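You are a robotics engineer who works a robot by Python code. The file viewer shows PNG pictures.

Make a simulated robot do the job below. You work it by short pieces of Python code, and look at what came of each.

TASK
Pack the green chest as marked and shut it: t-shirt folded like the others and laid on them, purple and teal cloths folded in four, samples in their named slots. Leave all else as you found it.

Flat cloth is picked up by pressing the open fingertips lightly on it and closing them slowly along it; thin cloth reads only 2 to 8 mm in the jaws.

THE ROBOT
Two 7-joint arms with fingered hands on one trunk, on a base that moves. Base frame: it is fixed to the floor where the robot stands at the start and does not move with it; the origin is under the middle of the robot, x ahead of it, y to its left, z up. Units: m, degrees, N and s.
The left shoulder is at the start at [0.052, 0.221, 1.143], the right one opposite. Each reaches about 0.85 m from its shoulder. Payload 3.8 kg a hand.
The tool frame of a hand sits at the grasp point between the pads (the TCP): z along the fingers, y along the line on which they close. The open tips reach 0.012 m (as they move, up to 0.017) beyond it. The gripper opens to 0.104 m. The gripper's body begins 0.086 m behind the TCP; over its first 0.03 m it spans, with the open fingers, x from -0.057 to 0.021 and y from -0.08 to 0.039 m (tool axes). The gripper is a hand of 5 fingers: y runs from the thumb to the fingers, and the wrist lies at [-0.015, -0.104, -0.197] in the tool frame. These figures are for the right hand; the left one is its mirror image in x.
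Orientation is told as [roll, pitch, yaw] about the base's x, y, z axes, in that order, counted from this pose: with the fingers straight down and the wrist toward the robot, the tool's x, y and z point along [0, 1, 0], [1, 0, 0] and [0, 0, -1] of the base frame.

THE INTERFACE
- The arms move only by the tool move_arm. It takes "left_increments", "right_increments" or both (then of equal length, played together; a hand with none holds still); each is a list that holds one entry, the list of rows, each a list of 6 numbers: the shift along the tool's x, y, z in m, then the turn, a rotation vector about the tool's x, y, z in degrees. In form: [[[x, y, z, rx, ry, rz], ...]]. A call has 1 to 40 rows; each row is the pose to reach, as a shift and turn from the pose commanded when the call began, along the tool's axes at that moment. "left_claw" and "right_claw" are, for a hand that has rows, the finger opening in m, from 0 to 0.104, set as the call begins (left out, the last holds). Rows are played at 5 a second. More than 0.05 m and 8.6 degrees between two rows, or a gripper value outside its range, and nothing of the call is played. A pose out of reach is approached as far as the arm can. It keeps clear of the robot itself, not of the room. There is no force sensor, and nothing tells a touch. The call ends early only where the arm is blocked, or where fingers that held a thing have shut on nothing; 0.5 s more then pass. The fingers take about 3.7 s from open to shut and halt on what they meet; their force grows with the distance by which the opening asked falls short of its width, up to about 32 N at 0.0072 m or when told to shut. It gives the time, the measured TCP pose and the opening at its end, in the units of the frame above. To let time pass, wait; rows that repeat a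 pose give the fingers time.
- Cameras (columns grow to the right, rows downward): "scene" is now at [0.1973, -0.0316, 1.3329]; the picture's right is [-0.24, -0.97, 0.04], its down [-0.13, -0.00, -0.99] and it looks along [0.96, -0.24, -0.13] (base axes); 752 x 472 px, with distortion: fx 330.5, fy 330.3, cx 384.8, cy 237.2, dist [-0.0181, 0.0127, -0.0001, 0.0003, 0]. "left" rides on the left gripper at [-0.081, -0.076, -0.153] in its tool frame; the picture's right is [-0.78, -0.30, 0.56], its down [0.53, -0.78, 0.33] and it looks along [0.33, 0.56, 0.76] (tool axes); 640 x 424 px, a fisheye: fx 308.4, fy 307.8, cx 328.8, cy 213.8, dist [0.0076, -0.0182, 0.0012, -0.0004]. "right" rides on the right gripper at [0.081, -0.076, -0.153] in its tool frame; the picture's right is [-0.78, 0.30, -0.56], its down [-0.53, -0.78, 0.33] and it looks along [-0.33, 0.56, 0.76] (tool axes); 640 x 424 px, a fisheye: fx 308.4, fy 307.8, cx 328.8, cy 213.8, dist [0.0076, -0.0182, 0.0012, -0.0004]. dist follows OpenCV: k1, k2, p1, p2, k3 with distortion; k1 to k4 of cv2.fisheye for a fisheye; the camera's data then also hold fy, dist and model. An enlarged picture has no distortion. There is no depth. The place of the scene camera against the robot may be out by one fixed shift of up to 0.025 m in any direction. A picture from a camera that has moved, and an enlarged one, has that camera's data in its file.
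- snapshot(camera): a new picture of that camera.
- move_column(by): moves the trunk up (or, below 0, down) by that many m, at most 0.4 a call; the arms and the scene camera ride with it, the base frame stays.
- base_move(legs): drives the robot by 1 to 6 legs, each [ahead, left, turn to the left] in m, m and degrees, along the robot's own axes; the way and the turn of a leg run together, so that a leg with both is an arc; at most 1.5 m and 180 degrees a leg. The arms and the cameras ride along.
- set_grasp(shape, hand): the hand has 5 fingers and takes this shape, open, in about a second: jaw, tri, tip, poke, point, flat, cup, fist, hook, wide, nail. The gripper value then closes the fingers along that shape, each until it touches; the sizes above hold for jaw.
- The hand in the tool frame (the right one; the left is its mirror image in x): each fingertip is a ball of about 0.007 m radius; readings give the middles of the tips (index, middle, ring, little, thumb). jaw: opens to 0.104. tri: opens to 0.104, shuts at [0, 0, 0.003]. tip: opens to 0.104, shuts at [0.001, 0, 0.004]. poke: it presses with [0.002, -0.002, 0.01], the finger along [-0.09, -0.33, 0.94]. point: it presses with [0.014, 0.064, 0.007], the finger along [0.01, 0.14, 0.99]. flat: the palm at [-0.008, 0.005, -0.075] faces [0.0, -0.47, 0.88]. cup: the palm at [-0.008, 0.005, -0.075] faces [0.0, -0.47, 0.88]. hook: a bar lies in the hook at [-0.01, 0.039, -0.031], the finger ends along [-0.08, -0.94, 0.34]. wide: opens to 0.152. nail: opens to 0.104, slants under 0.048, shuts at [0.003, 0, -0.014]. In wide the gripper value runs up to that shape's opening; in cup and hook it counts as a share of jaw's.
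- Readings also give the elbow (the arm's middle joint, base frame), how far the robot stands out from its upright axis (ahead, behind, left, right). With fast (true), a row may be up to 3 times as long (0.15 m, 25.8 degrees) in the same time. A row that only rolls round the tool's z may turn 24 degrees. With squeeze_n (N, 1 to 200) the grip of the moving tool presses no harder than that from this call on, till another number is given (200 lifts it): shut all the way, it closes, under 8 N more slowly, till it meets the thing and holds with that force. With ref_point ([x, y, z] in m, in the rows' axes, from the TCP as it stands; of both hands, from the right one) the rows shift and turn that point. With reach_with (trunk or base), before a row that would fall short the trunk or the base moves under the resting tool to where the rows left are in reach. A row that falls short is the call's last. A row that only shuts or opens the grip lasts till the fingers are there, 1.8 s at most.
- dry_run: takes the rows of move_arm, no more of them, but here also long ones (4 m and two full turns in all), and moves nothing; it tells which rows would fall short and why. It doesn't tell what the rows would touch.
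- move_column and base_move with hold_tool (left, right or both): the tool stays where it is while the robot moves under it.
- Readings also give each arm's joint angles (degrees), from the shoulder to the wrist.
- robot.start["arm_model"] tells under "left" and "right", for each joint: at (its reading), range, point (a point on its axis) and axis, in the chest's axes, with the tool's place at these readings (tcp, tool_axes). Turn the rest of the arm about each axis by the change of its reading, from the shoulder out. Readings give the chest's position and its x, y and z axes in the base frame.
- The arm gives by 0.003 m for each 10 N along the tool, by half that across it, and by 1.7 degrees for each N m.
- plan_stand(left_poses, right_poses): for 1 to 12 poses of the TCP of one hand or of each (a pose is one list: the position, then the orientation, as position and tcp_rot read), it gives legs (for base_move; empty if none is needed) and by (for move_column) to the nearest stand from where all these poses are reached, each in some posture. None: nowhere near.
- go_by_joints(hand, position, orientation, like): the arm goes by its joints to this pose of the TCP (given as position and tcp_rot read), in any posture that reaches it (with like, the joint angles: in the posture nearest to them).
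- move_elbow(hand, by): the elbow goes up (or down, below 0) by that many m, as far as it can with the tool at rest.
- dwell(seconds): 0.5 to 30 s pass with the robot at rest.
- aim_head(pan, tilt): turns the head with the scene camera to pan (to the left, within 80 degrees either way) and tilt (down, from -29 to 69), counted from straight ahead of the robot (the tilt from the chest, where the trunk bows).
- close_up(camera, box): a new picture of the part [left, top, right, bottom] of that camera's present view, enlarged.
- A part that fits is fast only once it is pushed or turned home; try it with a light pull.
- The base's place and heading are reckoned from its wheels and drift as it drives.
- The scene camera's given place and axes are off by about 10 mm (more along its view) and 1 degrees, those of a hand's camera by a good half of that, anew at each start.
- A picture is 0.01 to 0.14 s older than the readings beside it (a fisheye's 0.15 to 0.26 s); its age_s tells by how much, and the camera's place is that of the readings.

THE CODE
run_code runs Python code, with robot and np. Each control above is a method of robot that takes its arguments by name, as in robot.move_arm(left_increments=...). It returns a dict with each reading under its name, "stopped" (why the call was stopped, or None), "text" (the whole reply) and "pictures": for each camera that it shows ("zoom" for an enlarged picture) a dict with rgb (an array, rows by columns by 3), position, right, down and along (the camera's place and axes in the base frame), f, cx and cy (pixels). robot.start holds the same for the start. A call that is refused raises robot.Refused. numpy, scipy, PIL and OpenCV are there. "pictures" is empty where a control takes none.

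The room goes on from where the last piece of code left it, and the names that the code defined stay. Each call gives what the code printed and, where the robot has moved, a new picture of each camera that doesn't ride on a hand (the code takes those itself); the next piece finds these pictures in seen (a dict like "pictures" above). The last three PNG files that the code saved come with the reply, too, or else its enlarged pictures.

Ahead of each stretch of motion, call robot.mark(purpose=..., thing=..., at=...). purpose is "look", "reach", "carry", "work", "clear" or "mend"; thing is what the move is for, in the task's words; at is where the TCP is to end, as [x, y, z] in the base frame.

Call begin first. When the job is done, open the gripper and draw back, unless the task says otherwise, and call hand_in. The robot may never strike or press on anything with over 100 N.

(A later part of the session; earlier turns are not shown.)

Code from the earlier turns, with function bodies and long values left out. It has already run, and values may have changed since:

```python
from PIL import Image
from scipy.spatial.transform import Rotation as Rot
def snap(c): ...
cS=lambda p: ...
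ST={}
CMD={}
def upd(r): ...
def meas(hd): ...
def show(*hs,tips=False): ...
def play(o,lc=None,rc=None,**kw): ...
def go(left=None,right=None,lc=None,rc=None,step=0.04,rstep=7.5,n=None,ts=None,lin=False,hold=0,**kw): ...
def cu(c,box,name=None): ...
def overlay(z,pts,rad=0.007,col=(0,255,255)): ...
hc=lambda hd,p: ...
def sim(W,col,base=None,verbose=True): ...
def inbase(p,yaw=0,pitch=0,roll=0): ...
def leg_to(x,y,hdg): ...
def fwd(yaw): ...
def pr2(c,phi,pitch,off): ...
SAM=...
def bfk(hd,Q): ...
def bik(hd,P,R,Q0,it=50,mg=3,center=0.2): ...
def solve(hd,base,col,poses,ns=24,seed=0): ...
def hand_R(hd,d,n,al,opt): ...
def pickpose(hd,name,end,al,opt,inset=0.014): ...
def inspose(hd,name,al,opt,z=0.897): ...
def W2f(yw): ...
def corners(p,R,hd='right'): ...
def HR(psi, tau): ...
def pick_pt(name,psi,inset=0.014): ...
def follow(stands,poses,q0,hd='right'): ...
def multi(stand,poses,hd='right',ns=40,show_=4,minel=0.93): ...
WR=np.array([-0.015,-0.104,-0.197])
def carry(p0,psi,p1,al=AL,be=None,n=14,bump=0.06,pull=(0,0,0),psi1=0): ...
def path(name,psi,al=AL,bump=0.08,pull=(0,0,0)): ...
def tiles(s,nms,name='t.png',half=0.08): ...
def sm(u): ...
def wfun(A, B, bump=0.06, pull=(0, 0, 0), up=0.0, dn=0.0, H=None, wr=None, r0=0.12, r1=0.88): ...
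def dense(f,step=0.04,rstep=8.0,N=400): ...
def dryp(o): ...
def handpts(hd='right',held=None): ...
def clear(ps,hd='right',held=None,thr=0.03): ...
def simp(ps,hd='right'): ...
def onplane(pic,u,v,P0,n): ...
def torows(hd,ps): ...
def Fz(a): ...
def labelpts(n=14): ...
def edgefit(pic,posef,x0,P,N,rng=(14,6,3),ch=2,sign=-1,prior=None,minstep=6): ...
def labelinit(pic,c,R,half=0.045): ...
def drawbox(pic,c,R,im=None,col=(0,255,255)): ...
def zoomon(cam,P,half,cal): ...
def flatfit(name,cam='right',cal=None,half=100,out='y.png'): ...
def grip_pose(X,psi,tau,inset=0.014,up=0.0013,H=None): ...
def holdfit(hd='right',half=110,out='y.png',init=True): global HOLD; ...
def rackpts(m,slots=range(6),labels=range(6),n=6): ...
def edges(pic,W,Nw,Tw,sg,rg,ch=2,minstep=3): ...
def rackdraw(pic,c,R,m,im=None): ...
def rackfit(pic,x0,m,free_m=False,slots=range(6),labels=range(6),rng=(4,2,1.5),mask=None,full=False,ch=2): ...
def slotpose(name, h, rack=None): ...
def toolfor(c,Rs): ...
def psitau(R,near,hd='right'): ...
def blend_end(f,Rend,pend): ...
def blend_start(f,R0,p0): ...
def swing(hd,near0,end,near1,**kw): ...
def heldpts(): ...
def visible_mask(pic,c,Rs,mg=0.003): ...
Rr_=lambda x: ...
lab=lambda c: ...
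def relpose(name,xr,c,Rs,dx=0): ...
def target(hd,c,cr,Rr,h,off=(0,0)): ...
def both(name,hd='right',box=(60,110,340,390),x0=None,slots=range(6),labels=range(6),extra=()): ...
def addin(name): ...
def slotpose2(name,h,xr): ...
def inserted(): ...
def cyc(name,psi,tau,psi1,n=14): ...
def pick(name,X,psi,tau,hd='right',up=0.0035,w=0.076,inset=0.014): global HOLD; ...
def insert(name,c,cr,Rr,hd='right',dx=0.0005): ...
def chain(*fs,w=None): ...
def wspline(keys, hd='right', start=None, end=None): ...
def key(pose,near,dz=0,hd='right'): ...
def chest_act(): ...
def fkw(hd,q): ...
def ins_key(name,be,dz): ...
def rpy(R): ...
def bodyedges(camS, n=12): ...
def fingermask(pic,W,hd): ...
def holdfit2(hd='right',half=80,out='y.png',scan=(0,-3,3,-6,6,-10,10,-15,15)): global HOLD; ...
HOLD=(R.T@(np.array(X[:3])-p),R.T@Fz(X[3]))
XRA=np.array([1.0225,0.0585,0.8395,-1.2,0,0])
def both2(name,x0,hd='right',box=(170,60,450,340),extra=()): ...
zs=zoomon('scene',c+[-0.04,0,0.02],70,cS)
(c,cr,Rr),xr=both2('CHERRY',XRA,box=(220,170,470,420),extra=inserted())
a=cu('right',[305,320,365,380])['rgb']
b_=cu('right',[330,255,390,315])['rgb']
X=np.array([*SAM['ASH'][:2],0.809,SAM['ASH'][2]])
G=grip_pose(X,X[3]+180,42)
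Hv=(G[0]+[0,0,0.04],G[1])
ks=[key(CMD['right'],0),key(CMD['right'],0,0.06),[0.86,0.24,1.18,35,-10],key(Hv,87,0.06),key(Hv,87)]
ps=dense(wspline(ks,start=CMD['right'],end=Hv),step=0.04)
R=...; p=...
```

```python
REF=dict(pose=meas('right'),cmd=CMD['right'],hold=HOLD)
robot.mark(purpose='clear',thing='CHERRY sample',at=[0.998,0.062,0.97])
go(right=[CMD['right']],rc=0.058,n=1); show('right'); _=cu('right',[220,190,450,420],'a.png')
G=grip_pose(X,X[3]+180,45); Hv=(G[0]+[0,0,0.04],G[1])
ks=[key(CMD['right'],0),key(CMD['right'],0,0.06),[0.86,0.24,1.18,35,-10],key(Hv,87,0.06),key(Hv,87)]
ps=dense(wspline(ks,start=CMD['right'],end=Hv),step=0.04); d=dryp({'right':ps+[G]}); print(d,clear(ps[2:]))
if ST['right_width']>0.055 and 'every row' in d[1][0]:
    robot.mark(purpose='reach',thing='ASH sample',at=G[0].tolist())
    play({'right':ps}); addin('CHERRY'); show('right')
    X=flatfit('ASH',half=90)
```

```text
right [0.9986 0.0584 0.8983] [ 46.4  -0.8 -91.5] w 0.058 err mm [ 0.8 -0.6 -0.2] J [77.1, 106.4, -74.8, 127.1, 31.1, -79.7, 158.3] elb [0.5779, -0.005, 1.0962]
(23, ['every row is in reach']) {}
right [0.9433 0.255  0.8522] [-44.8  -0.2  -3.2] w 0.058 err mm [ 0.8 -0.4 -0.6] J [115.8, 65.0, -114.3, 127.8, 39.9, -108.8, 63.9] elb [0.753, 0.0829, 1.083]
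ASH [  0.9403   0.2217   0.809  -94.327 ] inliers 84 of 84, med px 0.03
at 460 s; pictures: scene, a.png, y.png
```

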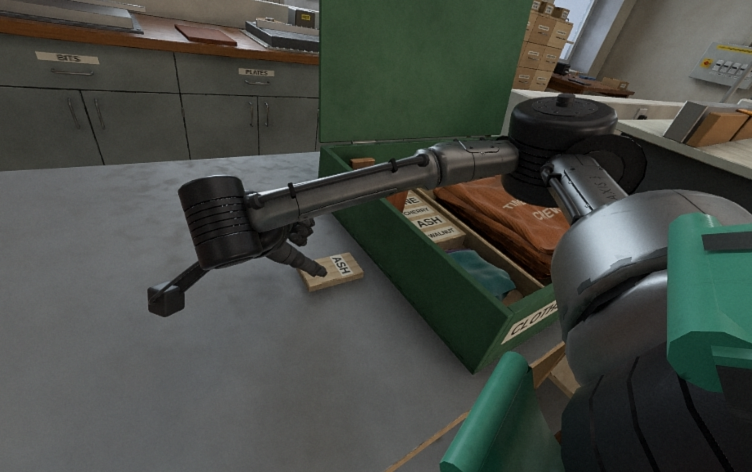

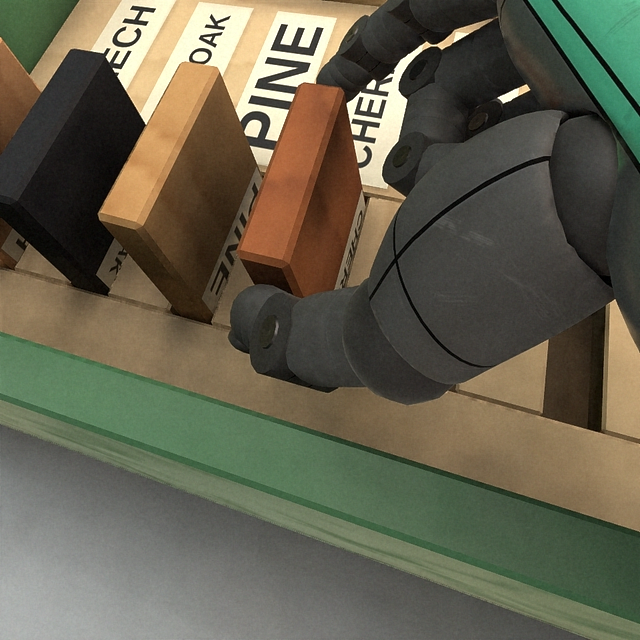

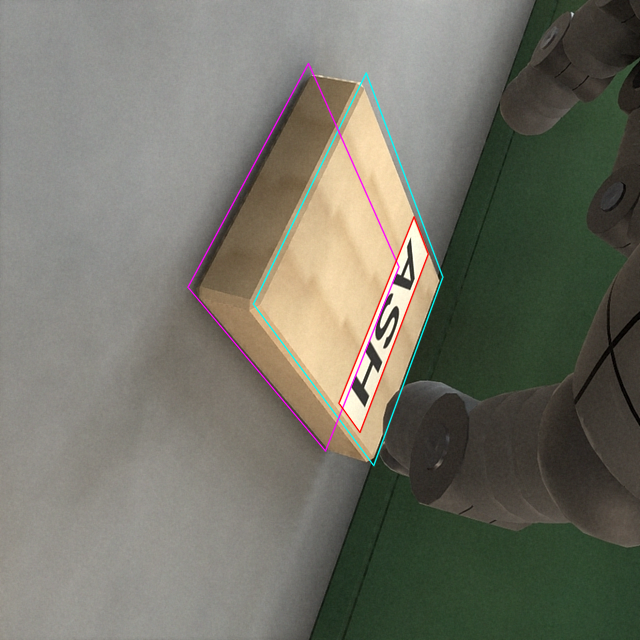

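```python
def pickA(name,X,psi,tau,hd='right',up=0.0015,w=0.076,inset=0.014):
    global HOLD
    H=HR if hd=='right' else HL; g=grip_pose(X,psi,tau,up=up,H=H,inset=inset); g=(g[0]+CMD[hd][0]-meas(hd)[0],g[1]); SAM[name]=(X[0],X[1],X[3]); ck='rc' if hd=='right' else 'lc'
    robot.mark(purpose='reach',thing=name+' sample',at=g[0].tolist())
    go(**{hd:[(g[0]+[0,0,0.02],g[1]),g],ck:w},n=6,ts=[0.6,1]); show(hd)
    go(**{hd:[g],ck:0.0},n=1,squeeze_n=18); show(hd)
    p,R=meas(hd); HOLD=(R.T@(np.array(X[:3])+[0,0,-0.001]-p),R.T@Fz(X[3])); holdfit2(hd); return g
X[1]-=0.0007
g=pickA('ASH',X,X[3]+180,45)
print(np.round(HOLD[0],4),np.round(REF['hold'][0],4))
XRA=np.array([1.0222,0.0575,0.8405,-1.0,0,0])
T=toolfor(*slotpose2('ASH',0.010,XRA)); print(np.round(T[0],4),psitau(T[1],0))
k0=key(CMD['right'],87)
ks=[k0,[k0[0],k0[1]+0.005,k0[2]+0.07,*k0[3:]],[0.84,0.34,1.17,62,14],[0.83,0.25,1.20,25,-22],key(T,0,0.105),key(T,0)]
ps=dense(wspline(ks,start=CMD['right'],end=T),step=0.04); cl=clear(ps[2:-2],held=heldpts(),thr=0.05); print(len(ps),cl); d=dryp({'right':ps+[(T[0]+[0,0,-0.04],T[1])]}); print(d); simp(ps)
```

```text
right [0.9421 0.2568 0.8135] [-44.7  -0.2  -4.2] w 0.0743 err mm [-0.2 -0.6 -0.2] J [110.5, 62.7, -115.8, 125.3, 37.0, -107.2, 68.6] elb [0.7622, 0.0919, 1.07]
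right [0.9424 0.2566 0.8141] [-44.7  -0.2  -4.2] w 0.0481 err mm [ 0.1 -0.8  0.4] J [110.5, 62.7, -115.8, 125.3, 37.0, -107.2, 68.5] elb [0.7622, 0.0919, 1.07]
inl 48 / 54 change mm [-1.  -0.8  1.5] deg [-0.2 -0.6  0.2] angle to tool z -45.9 tips [[-0.0325, 0.0299, 0.0012], [-0.0327, -0.0327, 0.0026]]
[-0.0217 -0.0001  0.0274] [-0.0239 -0.0005  0.028 ]
[0.9576 0.0585 0.9326] (np.float64(-1.462243383722629), np.float64(-45.88775685490961))
23 {'lwall': (0.029, 12, 11), 'CHERRY': (0.025, 18, 13)}
(24, ['every row is in reach'])
emax 0 at 9 qend [100, 114, -88, 134, 34, -84, 149] elbow min z 1.05 end [ 0.53 -0.01  1.07]
at 463 s; pictures: scene, y.png
```

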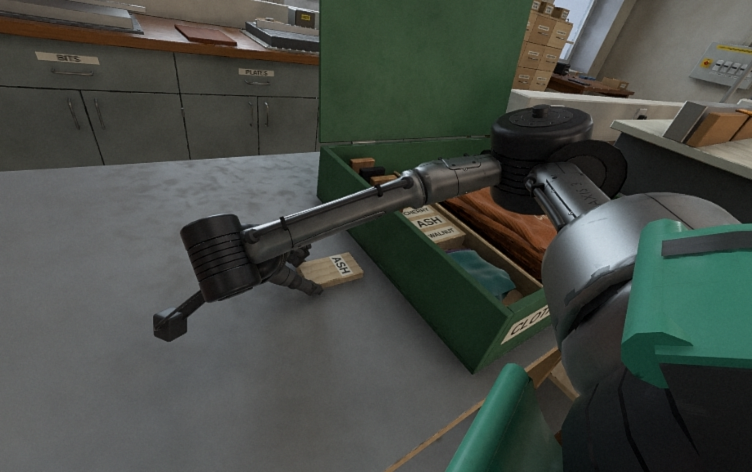

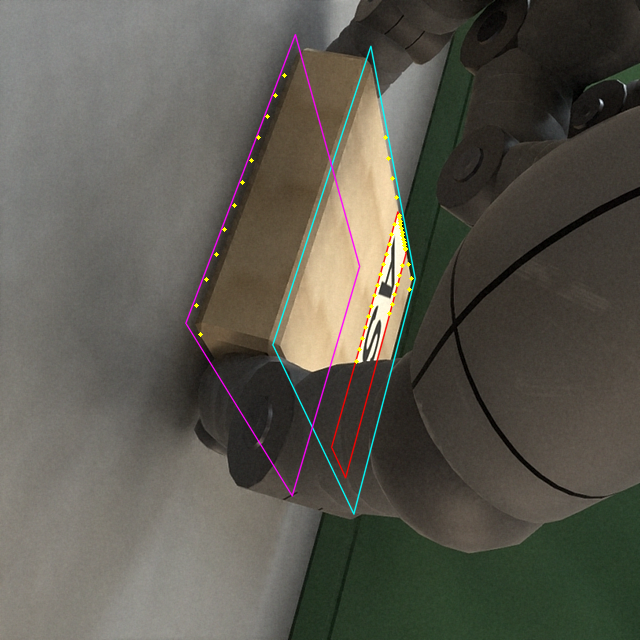

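```python
robot.mark(purpose='carry',thing='ASH sample',at=T[0].tolist())
play({'right':ps}); show('right')
(c,cr,Rr),xr=both2('ASH',XRA,box=(220,170,470,420),extra=inserted())
a=cu('right',[305,320,365,380])['rgb']; b_=cu('right',[330,255,390,315])['rgb']; Image.fromarray(np.hstack([a,b_])).save('a.png')
```

```text
right [0.9577 0.0577 0.9311] [ 46.   -0.1 -91.1] w 0.0467 err mm [ 0.1 -0.8 -1.5] J [124.2, 116.1, -107.3, 135.4, 28.6, -88.9, 140.7] elb [0.5278, -0.0051, 1.0201]
inl 45 / 46 change mm [ 2.  -1.1  0.9] deg [0.6 0.9 0.4] angle to tool z -45.0 tips [[-0.0346, 0.0321, 0.0001], [-0.0357, -0.032, 0.0012]]
rack [ 1.0212  0.056   0.8383 -1.1219 -0.0154 -0.093 ] 60 384 0.02
ASH lower end in slot frame mm [1.6 0.9 8.9] turn deg [-0.6 -0.9 -0.2]
at 468 s; pictures: scene, x.png, y.png, a.png
```

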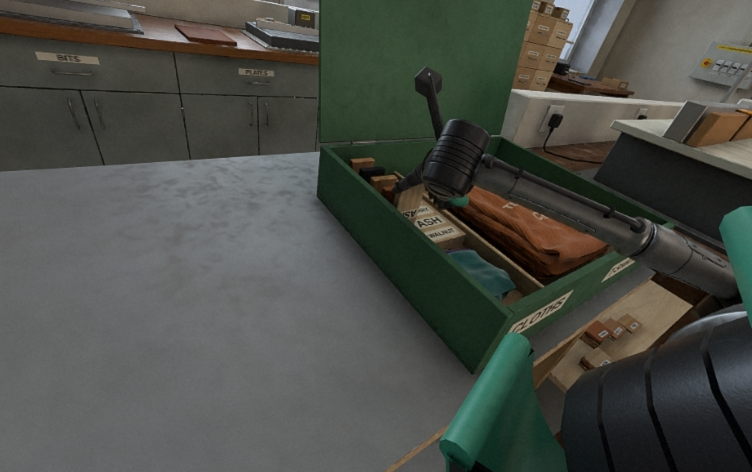

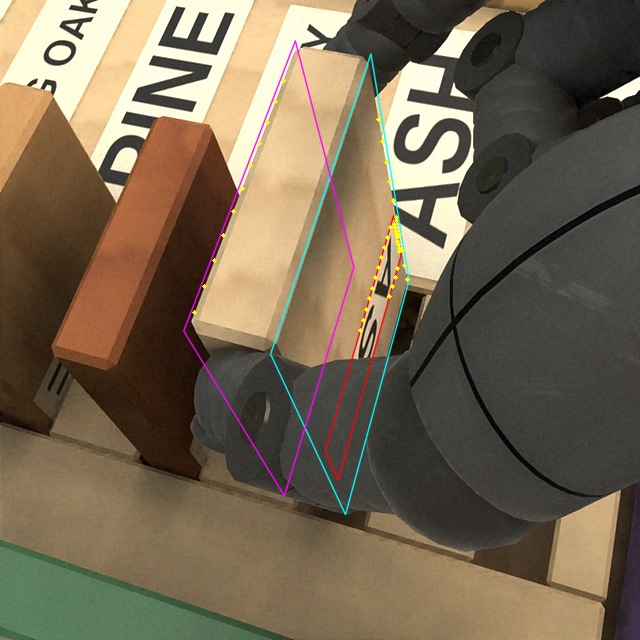

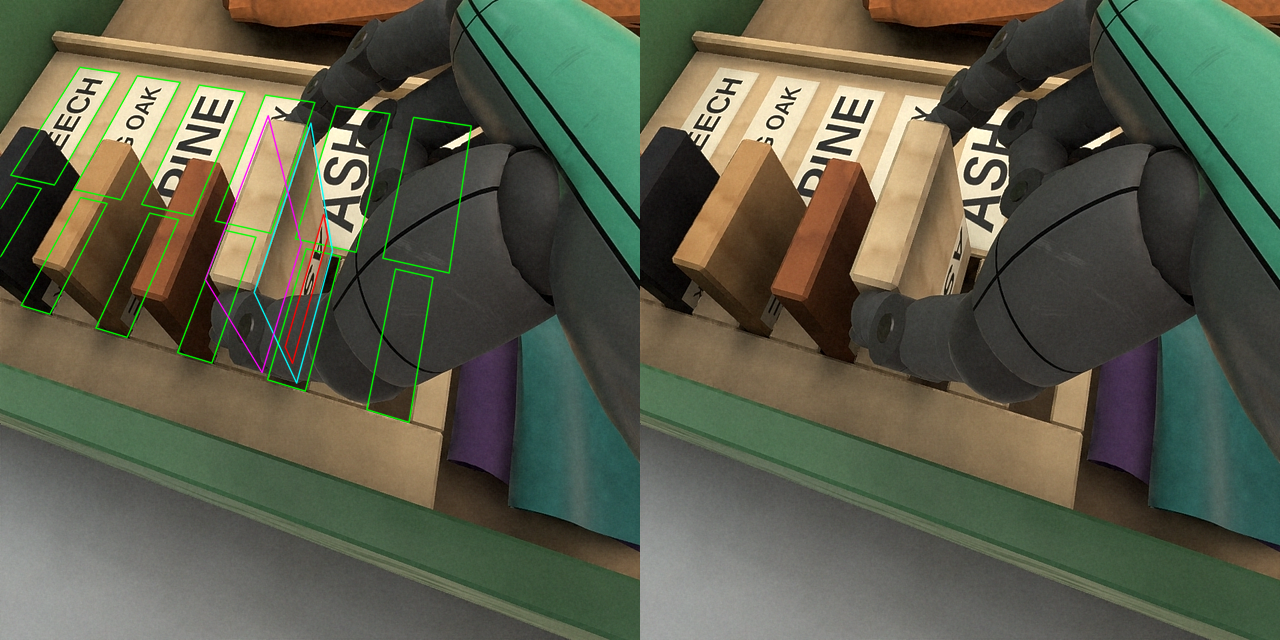

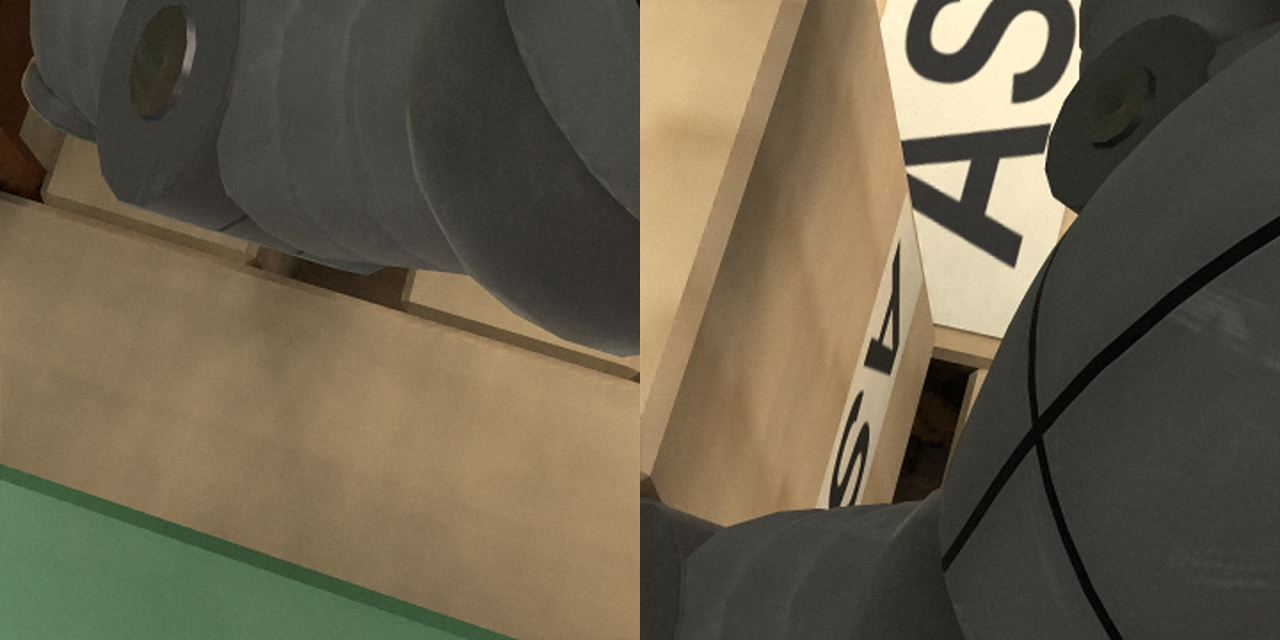

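```python
def insert2(name,c,cr,Rr,off,hd='right'):
    TS=[target(hd,c,cr,Rr,h,off) for h in(0.006,0.003,0.0,-0.003,-0.006,-0.0262)]; print(np.round(TS[-1][0],4))
    robot.mark(purpose='carry',thing=name+' sample',at=TS[-1][0].tolist()); l0=meas(hd)[0][2]-CMD[hd][0][2]
    play({hd:TS[:-1]}); show(hd); ok=meas(hd)[0][2]-CMD[hd][0][2]-l0<0.0014
    if ok: go(**{hd:[TS[-1]]},n=4); show(hd)
    else: print('RESISTANCE')
    return ok,TS
ok,TS=insert2('ASH',c,cr,Rr,(-0.0002,0.002))
_=cu('right',[220,190,450,420],'a.png')
```

```text
[0.9572 0.0587 0.8976]
right [0.9579 0.0579 0.9171] [ 45.    0.8 -91.1] w 0.0467 err mm [ 0.7 -0.8 -0.7] J [123.3, 116.0, -108.5, 134.7, 28.7, -87.6, 141.7] elb [0.528, -0.005, 1.0208]
right [0.9579 0.0581 0.8979] [ 45.1   0.7 -91.1] w 0.0467 err mm [ 0.7 -0.6  0.3] J [121.4, 115.9, -111.1, 134.4, 26.1, -85.5, 144.6] elb [0.527, -0.005, 1.0229]
at 470 s; pictures: scene, a.png
```

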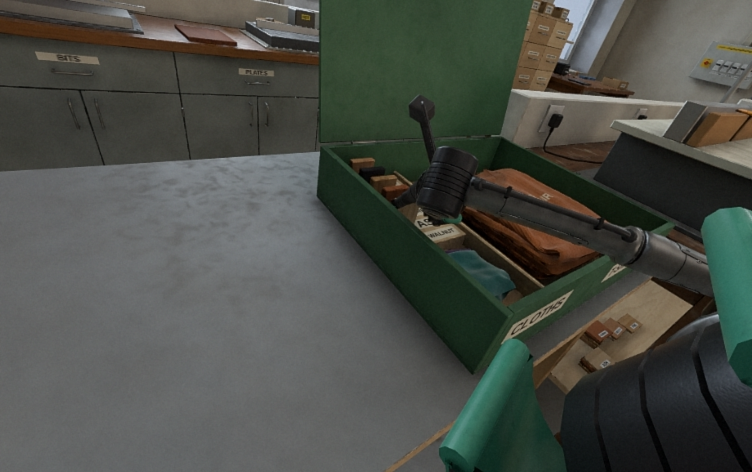

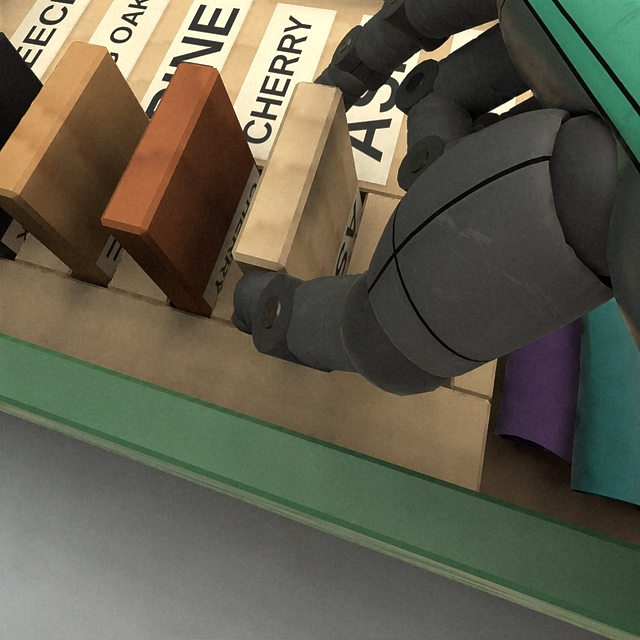

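```python
def HL(psi,tau):
    R=HR(psi,tau); return np.c_[-R[:,0],-R[:,1],R[:,2]]
WL=WR*[-1,1,1]
Image.fromarray(snap('left')['rgb']).save('l.png')
XW=flatfit('WALNUT',cam='left',half=70)
b=ST['robot x, y, heading']; st=[(*b,ST['chest position'][2])]
GW=grip_pose([XW[0],XW[1],0.809,XW[3]],XW[3]-180,45,H=HL); HvW=(GW[0]+[0,0,0.04],GW[1]); print(np.round(GW[0],3),psitau(CMD['left'][1],-70,'left'))
ks=[key(CMD['left'],-70,0,'left'),key(HvW,-70,0.07,'left'),key(HvW,-70,0,'left')]
psL=dense(wspline(ks,'left',start=CMD['left'],end=HvW),step=0.04); print(len(psL),clear(psL,'left')); print(dryp({'left':psL+[GW]})); simp(psL+[GW],'left')
for p,R in psL[::2]: print(np.round(p,3))
for ps_,tau in((90,0),(70,-10),(50,-20)):
    P=inbase([0.17,-0.50,1.02])[0]; E_=(P,HR(ps_+b[2],tau))
    ks=[key(CMD['right'],0),key(CMD['right'],0,0.08),key(E_,90)]
    psR=dense(wspline(ks,start=CMD['right'],end=E_),step=0.04); print(np.round(P,3),len(psR),clear(psR[2:]),dryp({'right':psR})); simp(psR)
```

```text
WALNUT [  0.7465   0.8902   0.8117 109.8124] inliers 84 of 84, med px 0.23
[0.759 0.856 0.813] (np.float64(-65.89999999999999), np.float64(-1.987846675914698e-16))
11 {}
(12, ['left hand would fall short: row 4, 5, 6, 7 (row 4: joint 4 at its end (1 is at the shoulder); short by 0.013 m and 2.0 degrees; another posture of the arm reaches the last pose; with reach_with the robot looks for a place from which the rows are in reach)'])
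emax 16 at 5 qend [112, 50, -118, 132, 37, -108, 72] elbow min z 1.05 end [0.56 0.97 1.08]
[0.614 1.042 0.971]
[0.658 0.994 0.97 ]
[0.706 0.937 0.97 ]
[0.749 0.878 0.958]
[0.759 0.856 0.894]
[0.759 0.856 0.853]
[0.703 0.045 1.02 ] 19 {} (19, ['every row is in reach'])
emax 0 at 17 qend [134, 144, -64, 127, 108, -104, -13] elbow min z 0.96 end [0.4  0.05 0.96]
[0.703 0.045 1.02 ] 17 {} (17, ['every row is in reach'])
emax 0 at 14 qend [141, 144, -65, 128, 102, -108, 8] elbow min z 0.94 end [0.42 0.05 0.94]
[0.703 0.045 1.02 ] 14 {} (14, ['every row is in reach'])
emax 18 at 14 qend [155, 144, -67, 132, 93, -112, 27] elbow min z 0.9 end [0.45 0.06 0.9 ]
at 470 s; pictures: scene, l.png, y.png
```

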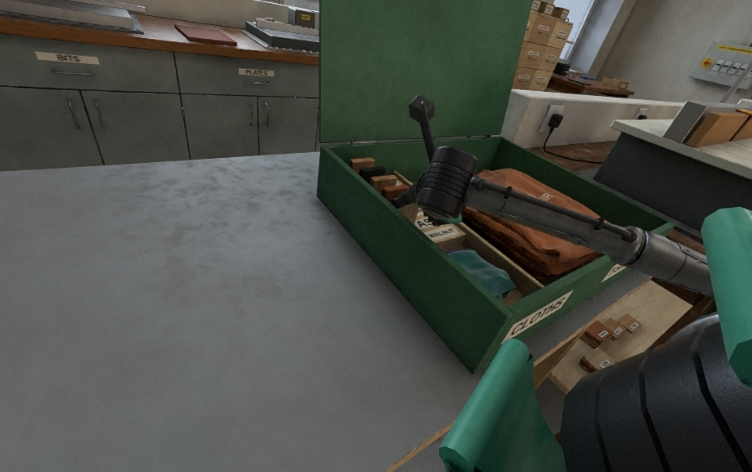

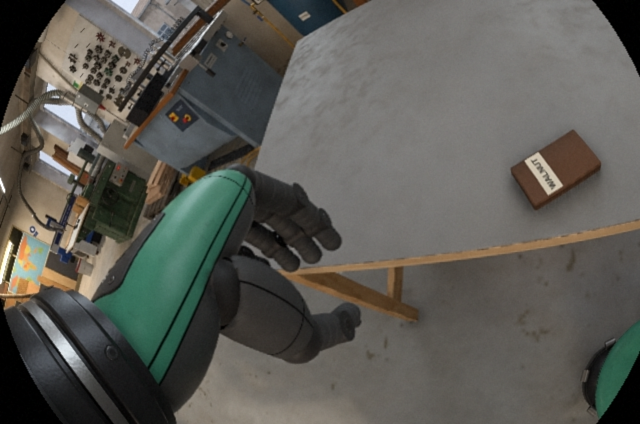

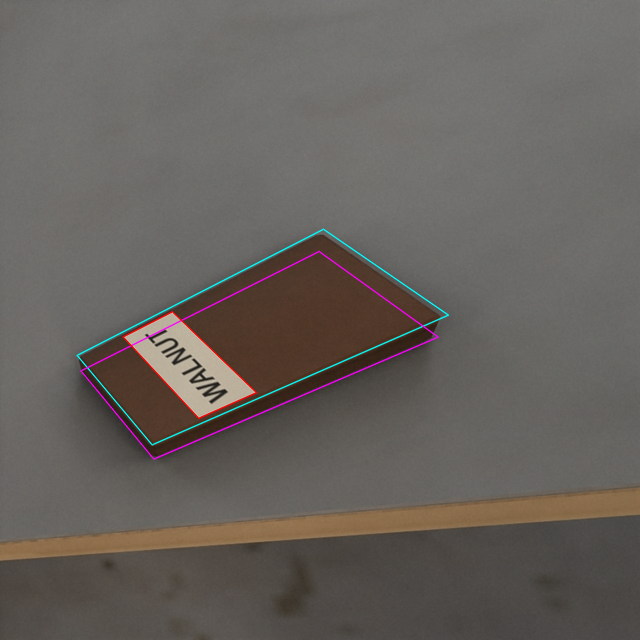

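```python
k0=key(CMD['left'],-70,0,'left'); k1=key(HvW,-70,0,'left'); print(np.round(k0,3),np.round(k1,3))
ks=[k0,[0.69,0.90,1.13,-67,14],[0.715,0.75,1.06,-69,37],k1]
psL=dense(wspline(ks,'left',start=CMD['left'],end=HvW),step=0.04); print(len(psL),clear(psL,'left')); print(dryp({'left':psL+[GW]})); simp(psL+[GW],'left')
HX,HZ,LT=1.182,0.92,0.013
def lidframe(th):
    t=np.radians(th); return np.array([-np.cos(t),0,np.sin(t)]),np.array([np.sin(t),0,np.cos(t)])   # radial, outer normal
def lidpose(th,r,phi,inset,noff=0.0,yaw=0,YE=0.137):
    e,n=lidframe(th); s_=np.array([0,-1.,0]); f=np.radians(phi)
    z=s_*np.cos(f)-n*np.sin(f); y=n*np.cos(f)+s_*np.sin(f); R=np.c_[np.cross(y,z),y,z]; R=Rot.from_rotvec(n*np.radians(yaw)).as_matrix()@R
    return np.array([HX,YE-inset,HZ])+e*r+n*(LT/2+noff),R
lidseq=[lidpose(th,np.interp(th,[0,60,98],[0.42,0.36,0.30]),np.interp(th,[0,30,98],[25,15,-25]),0.025) for th in np.linspace(98,2,12)]
pin=np.array([0.917,0.06,0.897]); insL=[(pin+[0,0,0.12],HL(0,-45)),(pin,HL(0,-45))]
qL=np.array([112,50,-118,132,37,-108,72.])
stands=[(bx,by,h,c_) for bx in(0.38,0.42) for by in(-0.02,0.05,0.12,0.19) for h in(-15,0) for c_ in(1.075,1.15)]
# posture carried from the pick: lift, then turn toward the slot
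outs=[]
for s_ in stands:
    Rz=Fz(s_[2]-b[2]); mv=lambda P:(np.array([s_[0],s_[1],0])+Rz@(P[0]-[b[0],b[1],0]),Rz@P[1]); A=mv((GW[0]+[0.06,0.02,0.13],GW[1]))
    seq=dense(wspline([key(A,-80,0,'left'),[0.82,0.15,1.19,-40,0],key(insL[0],0,0,'left')],'left'),step=0.06,rstep=14)+insL[1:]
    E,Qs,EL=follow([s_],seq,qL,'left')
    seq2=insL[:1]+dense(wspline([key(insL[0],0,0,'left'),[0.85,0.25,1.25,0,-45]],'left'),step=0.06)
    r_=multi(s_,lidseq,'left',ns=16)
    print(s_,'ins',round(E.max()*1000),np.round(Qs[0,-1]).astype(int).tolist(),EL[0,-1].round(2),'| lid',None if r_ is None else (round(r_[0][0]*1000),np.round(r_[2][0][[0,-1]]).astype(int).tolist()))
```

```text
[  0.481   1.012   1.152 -65.9    -0.   ] [  0.704   0.7     1.003 -70.188  45.   ]
12 {}
(13, ['every row is in reach'])
emax 0 at 3 qend [107, 52, -113, 132, 34, -110, 69] elbow min z 1.04 end [0.55 0.97 1.06]
(0.38, -0.02, -15, 1.075) ins 66 [92, 59, -83, 133, 37, -112, 169] [0.74 0.36 1.03] | lid (145, [[102, 49, -53, 59, 83, -37, 81], [1, 11, 40, 125, 127, -94, -56]])
(0.38, -0.02, -15, 1.15) ins 59 [59, 50, -71, 123, 14, -112, 169] [0.7  0.33 1.02] | lid (66, [[95, 50, -67, 56, 98, -24, 73], [-7, 13, 33, 112, 124, -95, -71]])
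(0.38, -0.02, 0, 1.075) ins 51 [100, 31, -91, 116, 40, -112, 169] [0.72 0.33 1.05] | lid (143, [[108, 13, -38, 26, 81, -39, 58], [14, 16, 16, 117, 122, -90, -57]])
(0.38, -0.02, 0, 1.15) ins 39 [75, 26, -86, 107, 19, -112, 169] [0.68 0.3  1.04] | lid None
(0.38, 0.05, -15, 1.075) ins 84 [99, 45, -88, 122, 43, -112, 169] [0.78 0.36 1.05] | lid (144, [[101, 42, -52, 62, 70, -37, 93], [-2, 12, 28, 131, 121, -83, -59]])
(0.38, 0.05, -15, 1.15) ins 72 [63, 38, -74, 114, 13, -112, 169] [0.73 0.35 1.01] | lid (67, [[97, 44, -71, 58, 81, -22, 92], [-8, 12, 22, 117, 119, -85, -73]])
(0.38, 0.05, 0, 1.075) ins 62 [104, 16, -93, 103, 46, -112, 169] [0.75 0.33 1.06] | lid (145, [[108, 7, -40, 28, 74, -36, 67], [13, 16, 4, 121, 117, -79, -59]])
(0.38, 0.05, 0, 1.15) ins 47 [76, 14, -86, 95, 20, -112, 169] [0.7  0.31 1.04] | lid None
(0.38, 0.12, -15, 1.075) ins 83 [154, -13, -144, 89, 121, -82, 169] [0.68 0.18 1.26] | lid (0, [[129, 38, -105, 60, -96, 18, -64], [72, 90, -87, 133, -152, -43, -138]])
(0.38, 0.12, -15, 1.15) ins 75 [67, 24, -76, 101, 13, -112, 169] [0.74 0.35 1.01] | lid (0, [[94, 35, -65, 56, 63, -24, 105], [46, 78, -75, 120, 23, 47, 38]])
(0.38, 0.12, 0, 1.075) ins 70 [110, -5, -99, 79, 57, -112, 169] [0.74 0.28 1.09] | lid (1, [[118, -1, -80, 14, -67, 26, -114], [98, 64, -109, 123, -149, -42, -136]])
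(0.38, 0.12, 0, 1.15) ins 45 [78, -3, -88, 77, 22, -112, 169] [0.7  0.29 1.04] | lid None
(0.38, 0.19, -15, 1.075) ins 74 [149, -20, -144, 77, 124, -83, 169] [0.68 0.22 1.24] | lid (0, [[121, 29, -93, 54, -112, 24, -56], [64, 76, -77, 133, -148, -30, -144]])
(0.38, 0.19, -15, 1.15) ins 184 [83, -20, -98, 10, 37, -112, 169] [0.7  0.2  1.07] | lid (0, [[91, 22, -53, 49, 48, -28, 107], [33, 64, -57, 119, 10, 35, 46]])
(0.38, 0.19, 0, 1.075) ins 126 [112, -20, -108, 46, 68, -112, 169] [0.72 0.28 1.1 ] | lid None
(0.38, 0.19, 0, 1.15) ins 32 [76, -20, -86, 57, 17, -112, 169] [0.68 0.28 1.05] | lid None
(0.42, -0.02, -15, 1.075) ins 81 [84, 65, -76, 141, 35, -112, 169] [0.76 0.38 1.02] | lid (147, [[98, 57, -52, 74, 78, -38, 92], [-5, 7, 44, 131, 129, -96, -56]])
(0.42, -0.02, -15, 1.15) ins 74 [55, 56, -68, 132, 15, -112, 169] [0.72 0.36 1.02] | lid (14, [[111, -16, 95, 72, -21, -69, 9], [167, 71, 144, 119, -144, -79, -158]])
(0.42, -0.02, 0, 1.075) ins 68 [98, 37, -89, 126, 40, -112, 169] [0.75 0.35 1.04] | lid (107, [[135, -20, 123, 54, -45, -55, 11], [159, 5, 144, 135, -110, -112, -169]])
(0.42, -0.02, 0, 1.15) ins 57 [70, 32, -84, 117, 16, -112, 169] [0.71 0.33 1.02] | lid (65, [[95, 28, -64, 49, 96, -26, 70], [0, 16, 13, 111, 122, -92, -71]])
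(0.42, 0.05, -15, 1.075) ins 99 [167, -6, -144, 110, 124, -76, 169] [0.69 0.16 1.31] | lid (4, [[-32, 131, 50, 76, 93, -11, 118], [-35, 48, 31, 138, -23, 57, 87]])
(0.42, 0.05, -15, 1.15) ins 90 [62, 44, -73, 123, 17, -112, 169] [0.76 0.38 1.02] | lid (0, [[137, 44, -140, 74, -33, -3, -111], [60, 93, -96, 124, -157, -59, -146]])
(0.42, 0.05, 0, 1.075) ins 82 [103, 21, -92, 112, 47, -112, 169] [0.78 0.35 1.06] | lid (145, [[98, 17, -40, 55, 59, -41, 88], [5, 16, 7, 129, 118, -78, -59]])
(0.42, 0.05, 0, 1.15) ins 67 [71, 19, -85, 107, 16, -112, 169] [0.73 0.34 1.02] | lid (68, [[91, 20, -54, 50, 73, -28, 84], [-1, 16, 3, 115, 117, -82, -73]])
(0.42, 0.12, -15, 1.075) ins 85 [167, -20, -144, 100, 133, -74, 169] [0.66 0.16 1.29] | lid (6, [[102, 43, -59, 75, -126, 39, -64], [44, 95, -64, 141, -148, -43, -147]])
(0.42, 0.12, -15, 1.15) ins 94 [54, 27, -71, 112, 0, -112, 169] [0.75 0.37 0.96] | lid (0, [[82, 38, -47, 72, 47, -34, 111], [18, 80, -50, 126, 19, 45, 36]])
(0.42, 0.12, 0, 1.075) ins 80 [159, -20, -134, 90, 122, -74, 169] [0.67 0.22 1.27] | lid (0, [[115, 17, -79, 51, -106, 26, -72], [91, 70, -104, 131, -153, -38, -137]])
(0.42, 0.12, 0, 1.15) ins 66 [73, 4, -86, 91, 18, -112, 169] [0.74 0.33 1.02] | lid (0, [[119, 12, -122, 46, -43, 3, -100], [81, 60, -110, 117, -151, -46, -146]])
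(0.42, 0.19, -15, 1.075) ins 85 [160, -20, -144, 89, 133, -75, 169] [0.69 0.23 1.27] | lid (3, [[109, 35, -70, 70, -131, 37, -52], [43, 78, -59, 140, -150, -26, -147]])
(0.42, 0.19, -15, 1.15) ins 97 [129, -20, -144, 70, 118, -84, 169] [0.73 0.22 1.26] | lid (0, [[79, 23, -37, 67, 33, -39, 109], [23, 66, -52, 126, 9, 32, 42]])
(0.42, 0.19, 0, 1.075) ins 145 [119, -20, -114, 50, 81, -112, 169] [0.76 0.29 1.12] | lid (0, [[103, -1, -42, 42, 44, -36, 100], [76, 56, -88, 129, 26, 25, 42]])
(0.42, 0.19, 0, 1.15) ins 217 [92, -20, -111, 31, 58, -112, 169] [0.73 0.29 1.1 ] | lid (0, [[91, -4, -38, 35, 44, -28, 90], [63, 51, -90, 115, 19, 34, 40]])
at 470 s; pictures: scene
```

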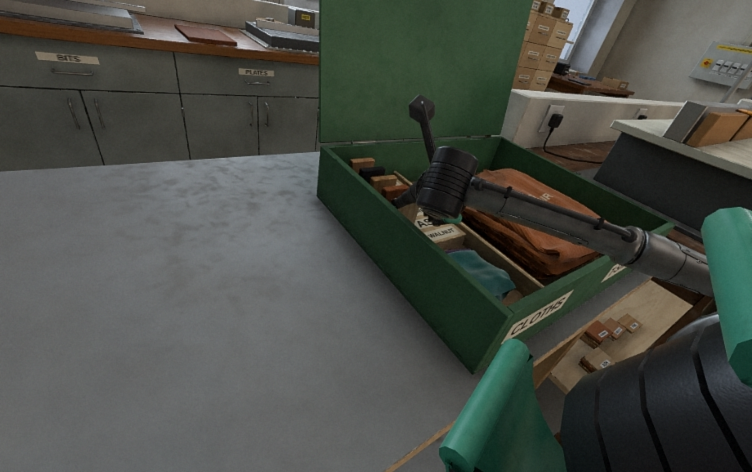

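```python
XW0=np.array([0.746,0.893,0.808,110.])
GW=grip_pose(XW0,110,-38,inset=0.011,up=0.003); HvW=(GW[0]+[0,0,0.035],GW[1]); print(np.round(GW[0],3),np.round(GW[0]+GW[1]@WR,3))
ks=[key(CMD['right'],0),key(CMD['right'],0,0.07),[0.84,0.30,1.15,25,-38],[0.80,0.55,1.12,75,-36],key(HvW,110,0.03),key(HvW,110)]
ps=dense(wspline(ks,start=CMD['right'],end=HvW),step=0.045); print(len(ps),clear(ps[2:])); print(dryp({'right':ps+[GW]}))
TI=(np.array([0.917,0.059,0.905]),HR(179,52))
ks2=[key(GW,110),key(GW,110,0.08),[0.82,0.45,1.16,125,-5],[0.80,0.15,1.19,155,32],key(TI,180,0.125),key(TI,180)]
ps2=dense(wspline(ks2),step=0.045); print(len(ps2),clear(ps2[2:])); print(dryp({'right':ps+[GW]+ps2}))
E,Qs,EL=follow(st,[CMD['right']]+ps+[GW]+ps2,np.array(ST['right_joint angles']))
for i in range(0,E.shape[1],4): print(i,round(E[0,i]*1000),np.round(Qs[0,i]),np.round(EL[0,i],2))
print(round(E[0,-1]*1000),np.round(Qs[0,-1]),np.round(EL[0,-1],2))
p,R=meas('right'); cc=p+R@[0.0856,-0.084,-0.1636]; zs=zoomon('scene',cc,40,cS); Image.fromarray(overlay(zs,[cc],0.026)).save('z.png')
```

```text
[0.759 0.857 0.814] [0.707 0.696 0.96 ]
25 {}
(26, ['every row is in reach'])
27 {'lwall': (0.003, 24, 2), 'nwall': (0.002, 24, 9)}
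(53, ['every row is in reach'])
0 0 [ 111.  114. -103.  134.   28.  -83.  148.] [ 0.53 -0.    1.05]
4 0 [111. 105. -83. 133.  44. -94. 136.] [ 0.57 -0.    1.06]
8 0 [106.  82. -75. 130.  50. -97. 132.] [0.68 0.03 1.07]
12 0 [105.  59. -76. 127.  49. -94. 130.] [0.77 0.11 1.07]
16 0 [103.  37. -79. 119.  46. -88. 125.] [0.82 0.21 1.07]
20 0 [ 98.  17. -80. 109.  41. -78. 118.] [0.83 0.31 1.04]
24 0 [ 86.   2. -85. 100.  31. -67. 111.] [0.8  0.38 0.98]
28 0 [ 80.   2. -80. 100.  27. -70. 106.] [0.79 0.38 0.95]
32 0 [ 92.  18. -71. 112.  51. -80.  89.] [0.83 0.31 1.01]
36 0 [100.  44. -70. 122.  69. -80.  64.] [0.81 0.17 1.06]
40 0 [103.  73. -67. 132.  80. -78.  30.] [0.72 0.06 1.07]
44 0 [102. 105. -63. 132.  95. -65. -22.] [ 0.57 -0.    1.08]
48 0 [117. 123. -77. 115. 122. -65. -91.] [0.48 0.   1.04]
52 0 [ 128.  132. -100.  110.  125.  -63. -120.] [0.45 0.02 0.99]
0 [ 128.  133. -103.  110.  125.  -61. -122.] [0.45 0.02 0.99]
at 470 s; pictures: scene, z.png
```

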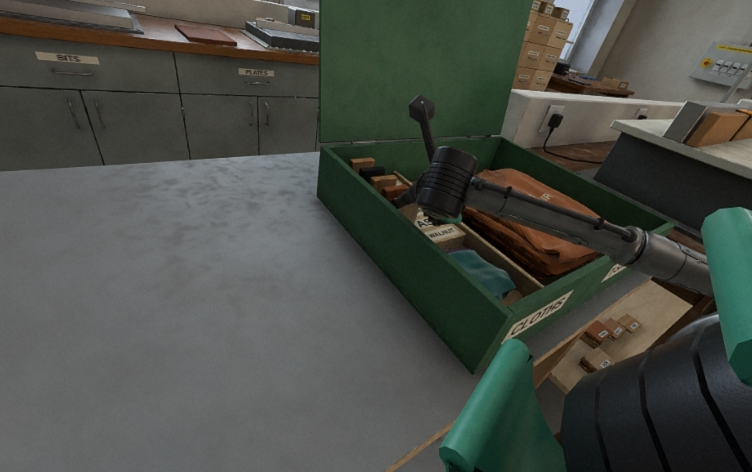

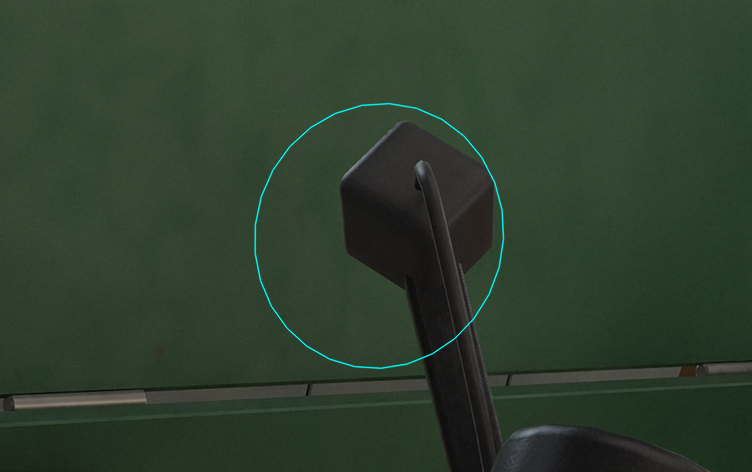

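```python
robot.mark(purpose='clear',thing='ASH sample',at=[0.958,0.06,0.97])
go(right=[CMD['right']],rc=0.058,n=1); print(ST['right_width'])
if ST['right_width']>0.055:
    robot.mark(purpose='reach',thing='WALNUT sample',at=GW[0].tolist())
    play({'right':ps}); addin('ASH'); show('right')
    SAM['WALNUT']=(0.746,0.893,110.); X=flatfit('WALNUT',half=110)
    zs=zoomon('scene',[1.0,0.05,0.88],55,cS); Image.fromarray(zs['rgb']).save('z.png')
```

```text
0.0593
right [0.7583 0.8561 0.8498] [38.4 -0.3 20.1] w 0.0587 err mm [-0.9 -0.5  1. ] J [106.6, 0.4, -103.4, 99.6, 38.3, -54.8, 131.5] elb [0.8139, 0.392, 1.072]
WALNUT [  0.746    0.894    0.8108 109.4511] inliers 84 of 84, med px 0.24
at 477 s; pictures: scene, y.png, z.png
```

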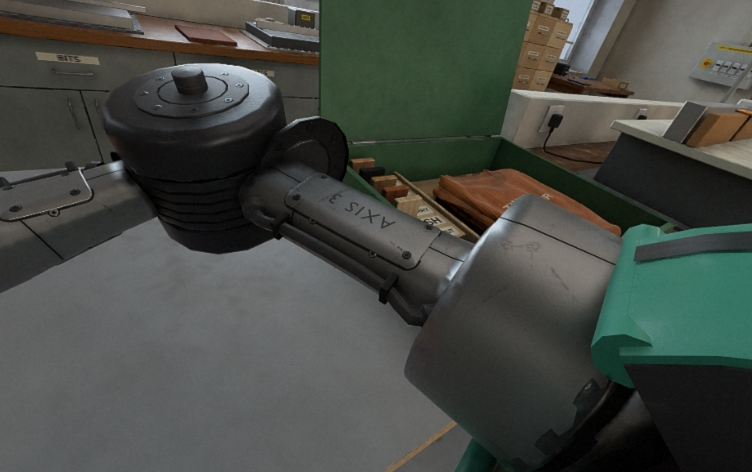

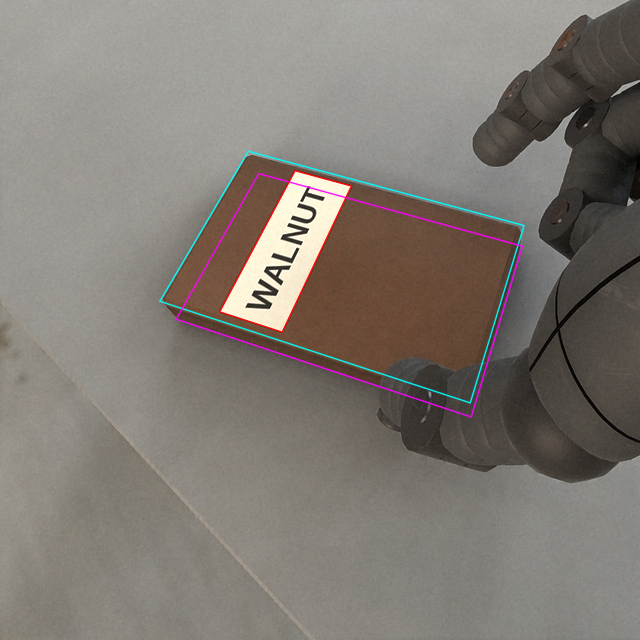

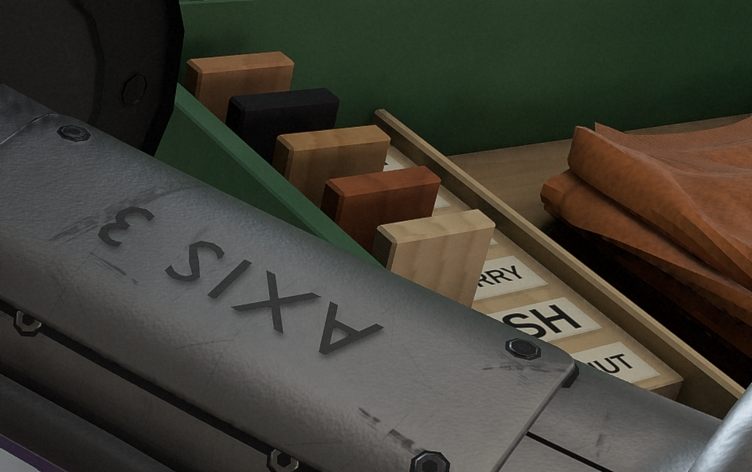

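```python
g=pick('WALNUT',X,X[3],-37.5,up=0.003,inset=0.012)
XRB=np.array([1.022,0.058,0.8398,-1.5,-1.0,-0.6])
T=toolfor(*slotpose2('WALNUT',0.016,XRB)); print(np.round(T[0],4),psitau(T[1],180))
ks2=[key(CMD['right'],110),key(CMD['right'],110,0.08),[0.82,0.45,1.17,125,-5],[0.80,0.15,1.21,155,32],key(T,180,0.10),key(T,180)]
ps=dense(wspline(ks2,start=CMD['right'],end=T),step=0.045); cl=clear(ps[2:-1],held=heldpts(),thr=0.05); print(len(ps),cl); d=dryp({'right':ps+[(T[0]+[0,0,-0.04],T[1])]}); print(d); simp(ps)
```

```text
right [0.7588 0.8586 0.8167] [37.7 -0.1 19.6] w 0.077 err mm [-0.7 -0.4  1. ] J [103.6, -1.4, -106.2, 96.9, 34.8, -54.0, 133.4] elb [0.811, 0.4002, 1.056]
right [0.759  0.8585 0.817 ] [37.7 -0.1 19.6] w 0.0465 err mm [-0.5 -0.5  1.3] J [103.6, -1.4, -106.2, 97.0, 34.8, -54.0, 133.4] elb [0.811, 0.4002, 1.056]
inl 84 px 0.02 c_tool [ 0.0265 -0.0005  0.0278] axis_tool [ 0.795 -0.009  0.606] angle to tool z 52.7 width axis [-0.    -1.    -0.014]
tips in sample frame [[-0.035, -0.0299, 0.004], [-0.0357, 0.0339, 0.0036]]
[0.915  0.0626 0.9401] (np.float64(179.80895077781847), np.float64(53.25022635828703))
26 {'lwall': (0.031, 22, 0), 'ASH': (0.025, 21, 13), 'nwall': (0.041, 22, 9), 'rack': (0.029, 22, 12)}
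(27, ['every row is in reach'])
emax 0 at 0 qend [128, 132, -98, 112, 124, -63, -118] elbow min z 0.96 end [0.45 0.02 0.99]
at 481 s; pictures: scene, y.png
```

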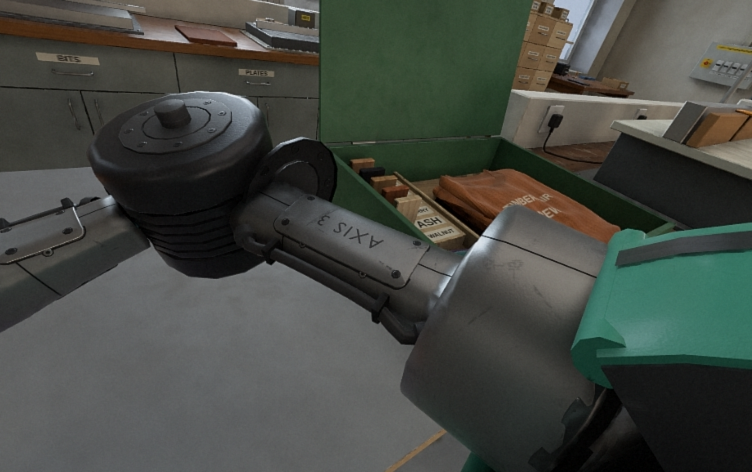

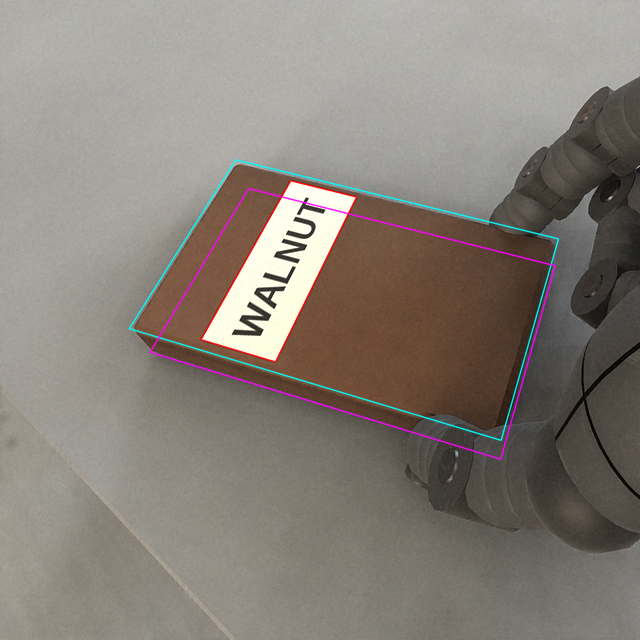

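```python
robot.mark(purpose='carry',thing='WALNUT sample',at=T[0].tolist())
play({'right':ps}); show('right')
(c,cr,Rr),xr=both('WALNUT',x0=XRB,box=(150,190,350,390),extra=inserted())
zs=zoomon('scene',[0.88,0.0,0.88],85,cS); Image.fromarray(zs['rgb']).save('z.png')
```

```text
right [0.9156 0.0621 0.9382] [-53.6   0.3  89.3] w 0.0451 err mm [ 0.6 -0.5 -1.9] J [145.7, 135.8, -103.1, 112.8, 113.6, -73.3, -112.7] elb [0.473, 0.0309, 0.932]
inl 84 px 0.02 c_tool [0.0255 0.0005 0.0277] axis_tool [0.799 0.007 0.602] angle to tool z 53.0 width axis [ 0.014 -1.    -0.007]
tips in sample frame [[-0.035, -0.0296, 0.0032], [-0.0353, 0.0344, 0.0041]]
rack [ 1.0215  0.0565  0.8395 -1.2006 -0.2248 -2.3901] 86 384 0.17
WALNUT lower end in slot frame mm [ 2.3  3.8 18.3] turn deg [ 0.3  1.8 -0.3]
at 486 s; pictures: scene, y.png, z.png
```

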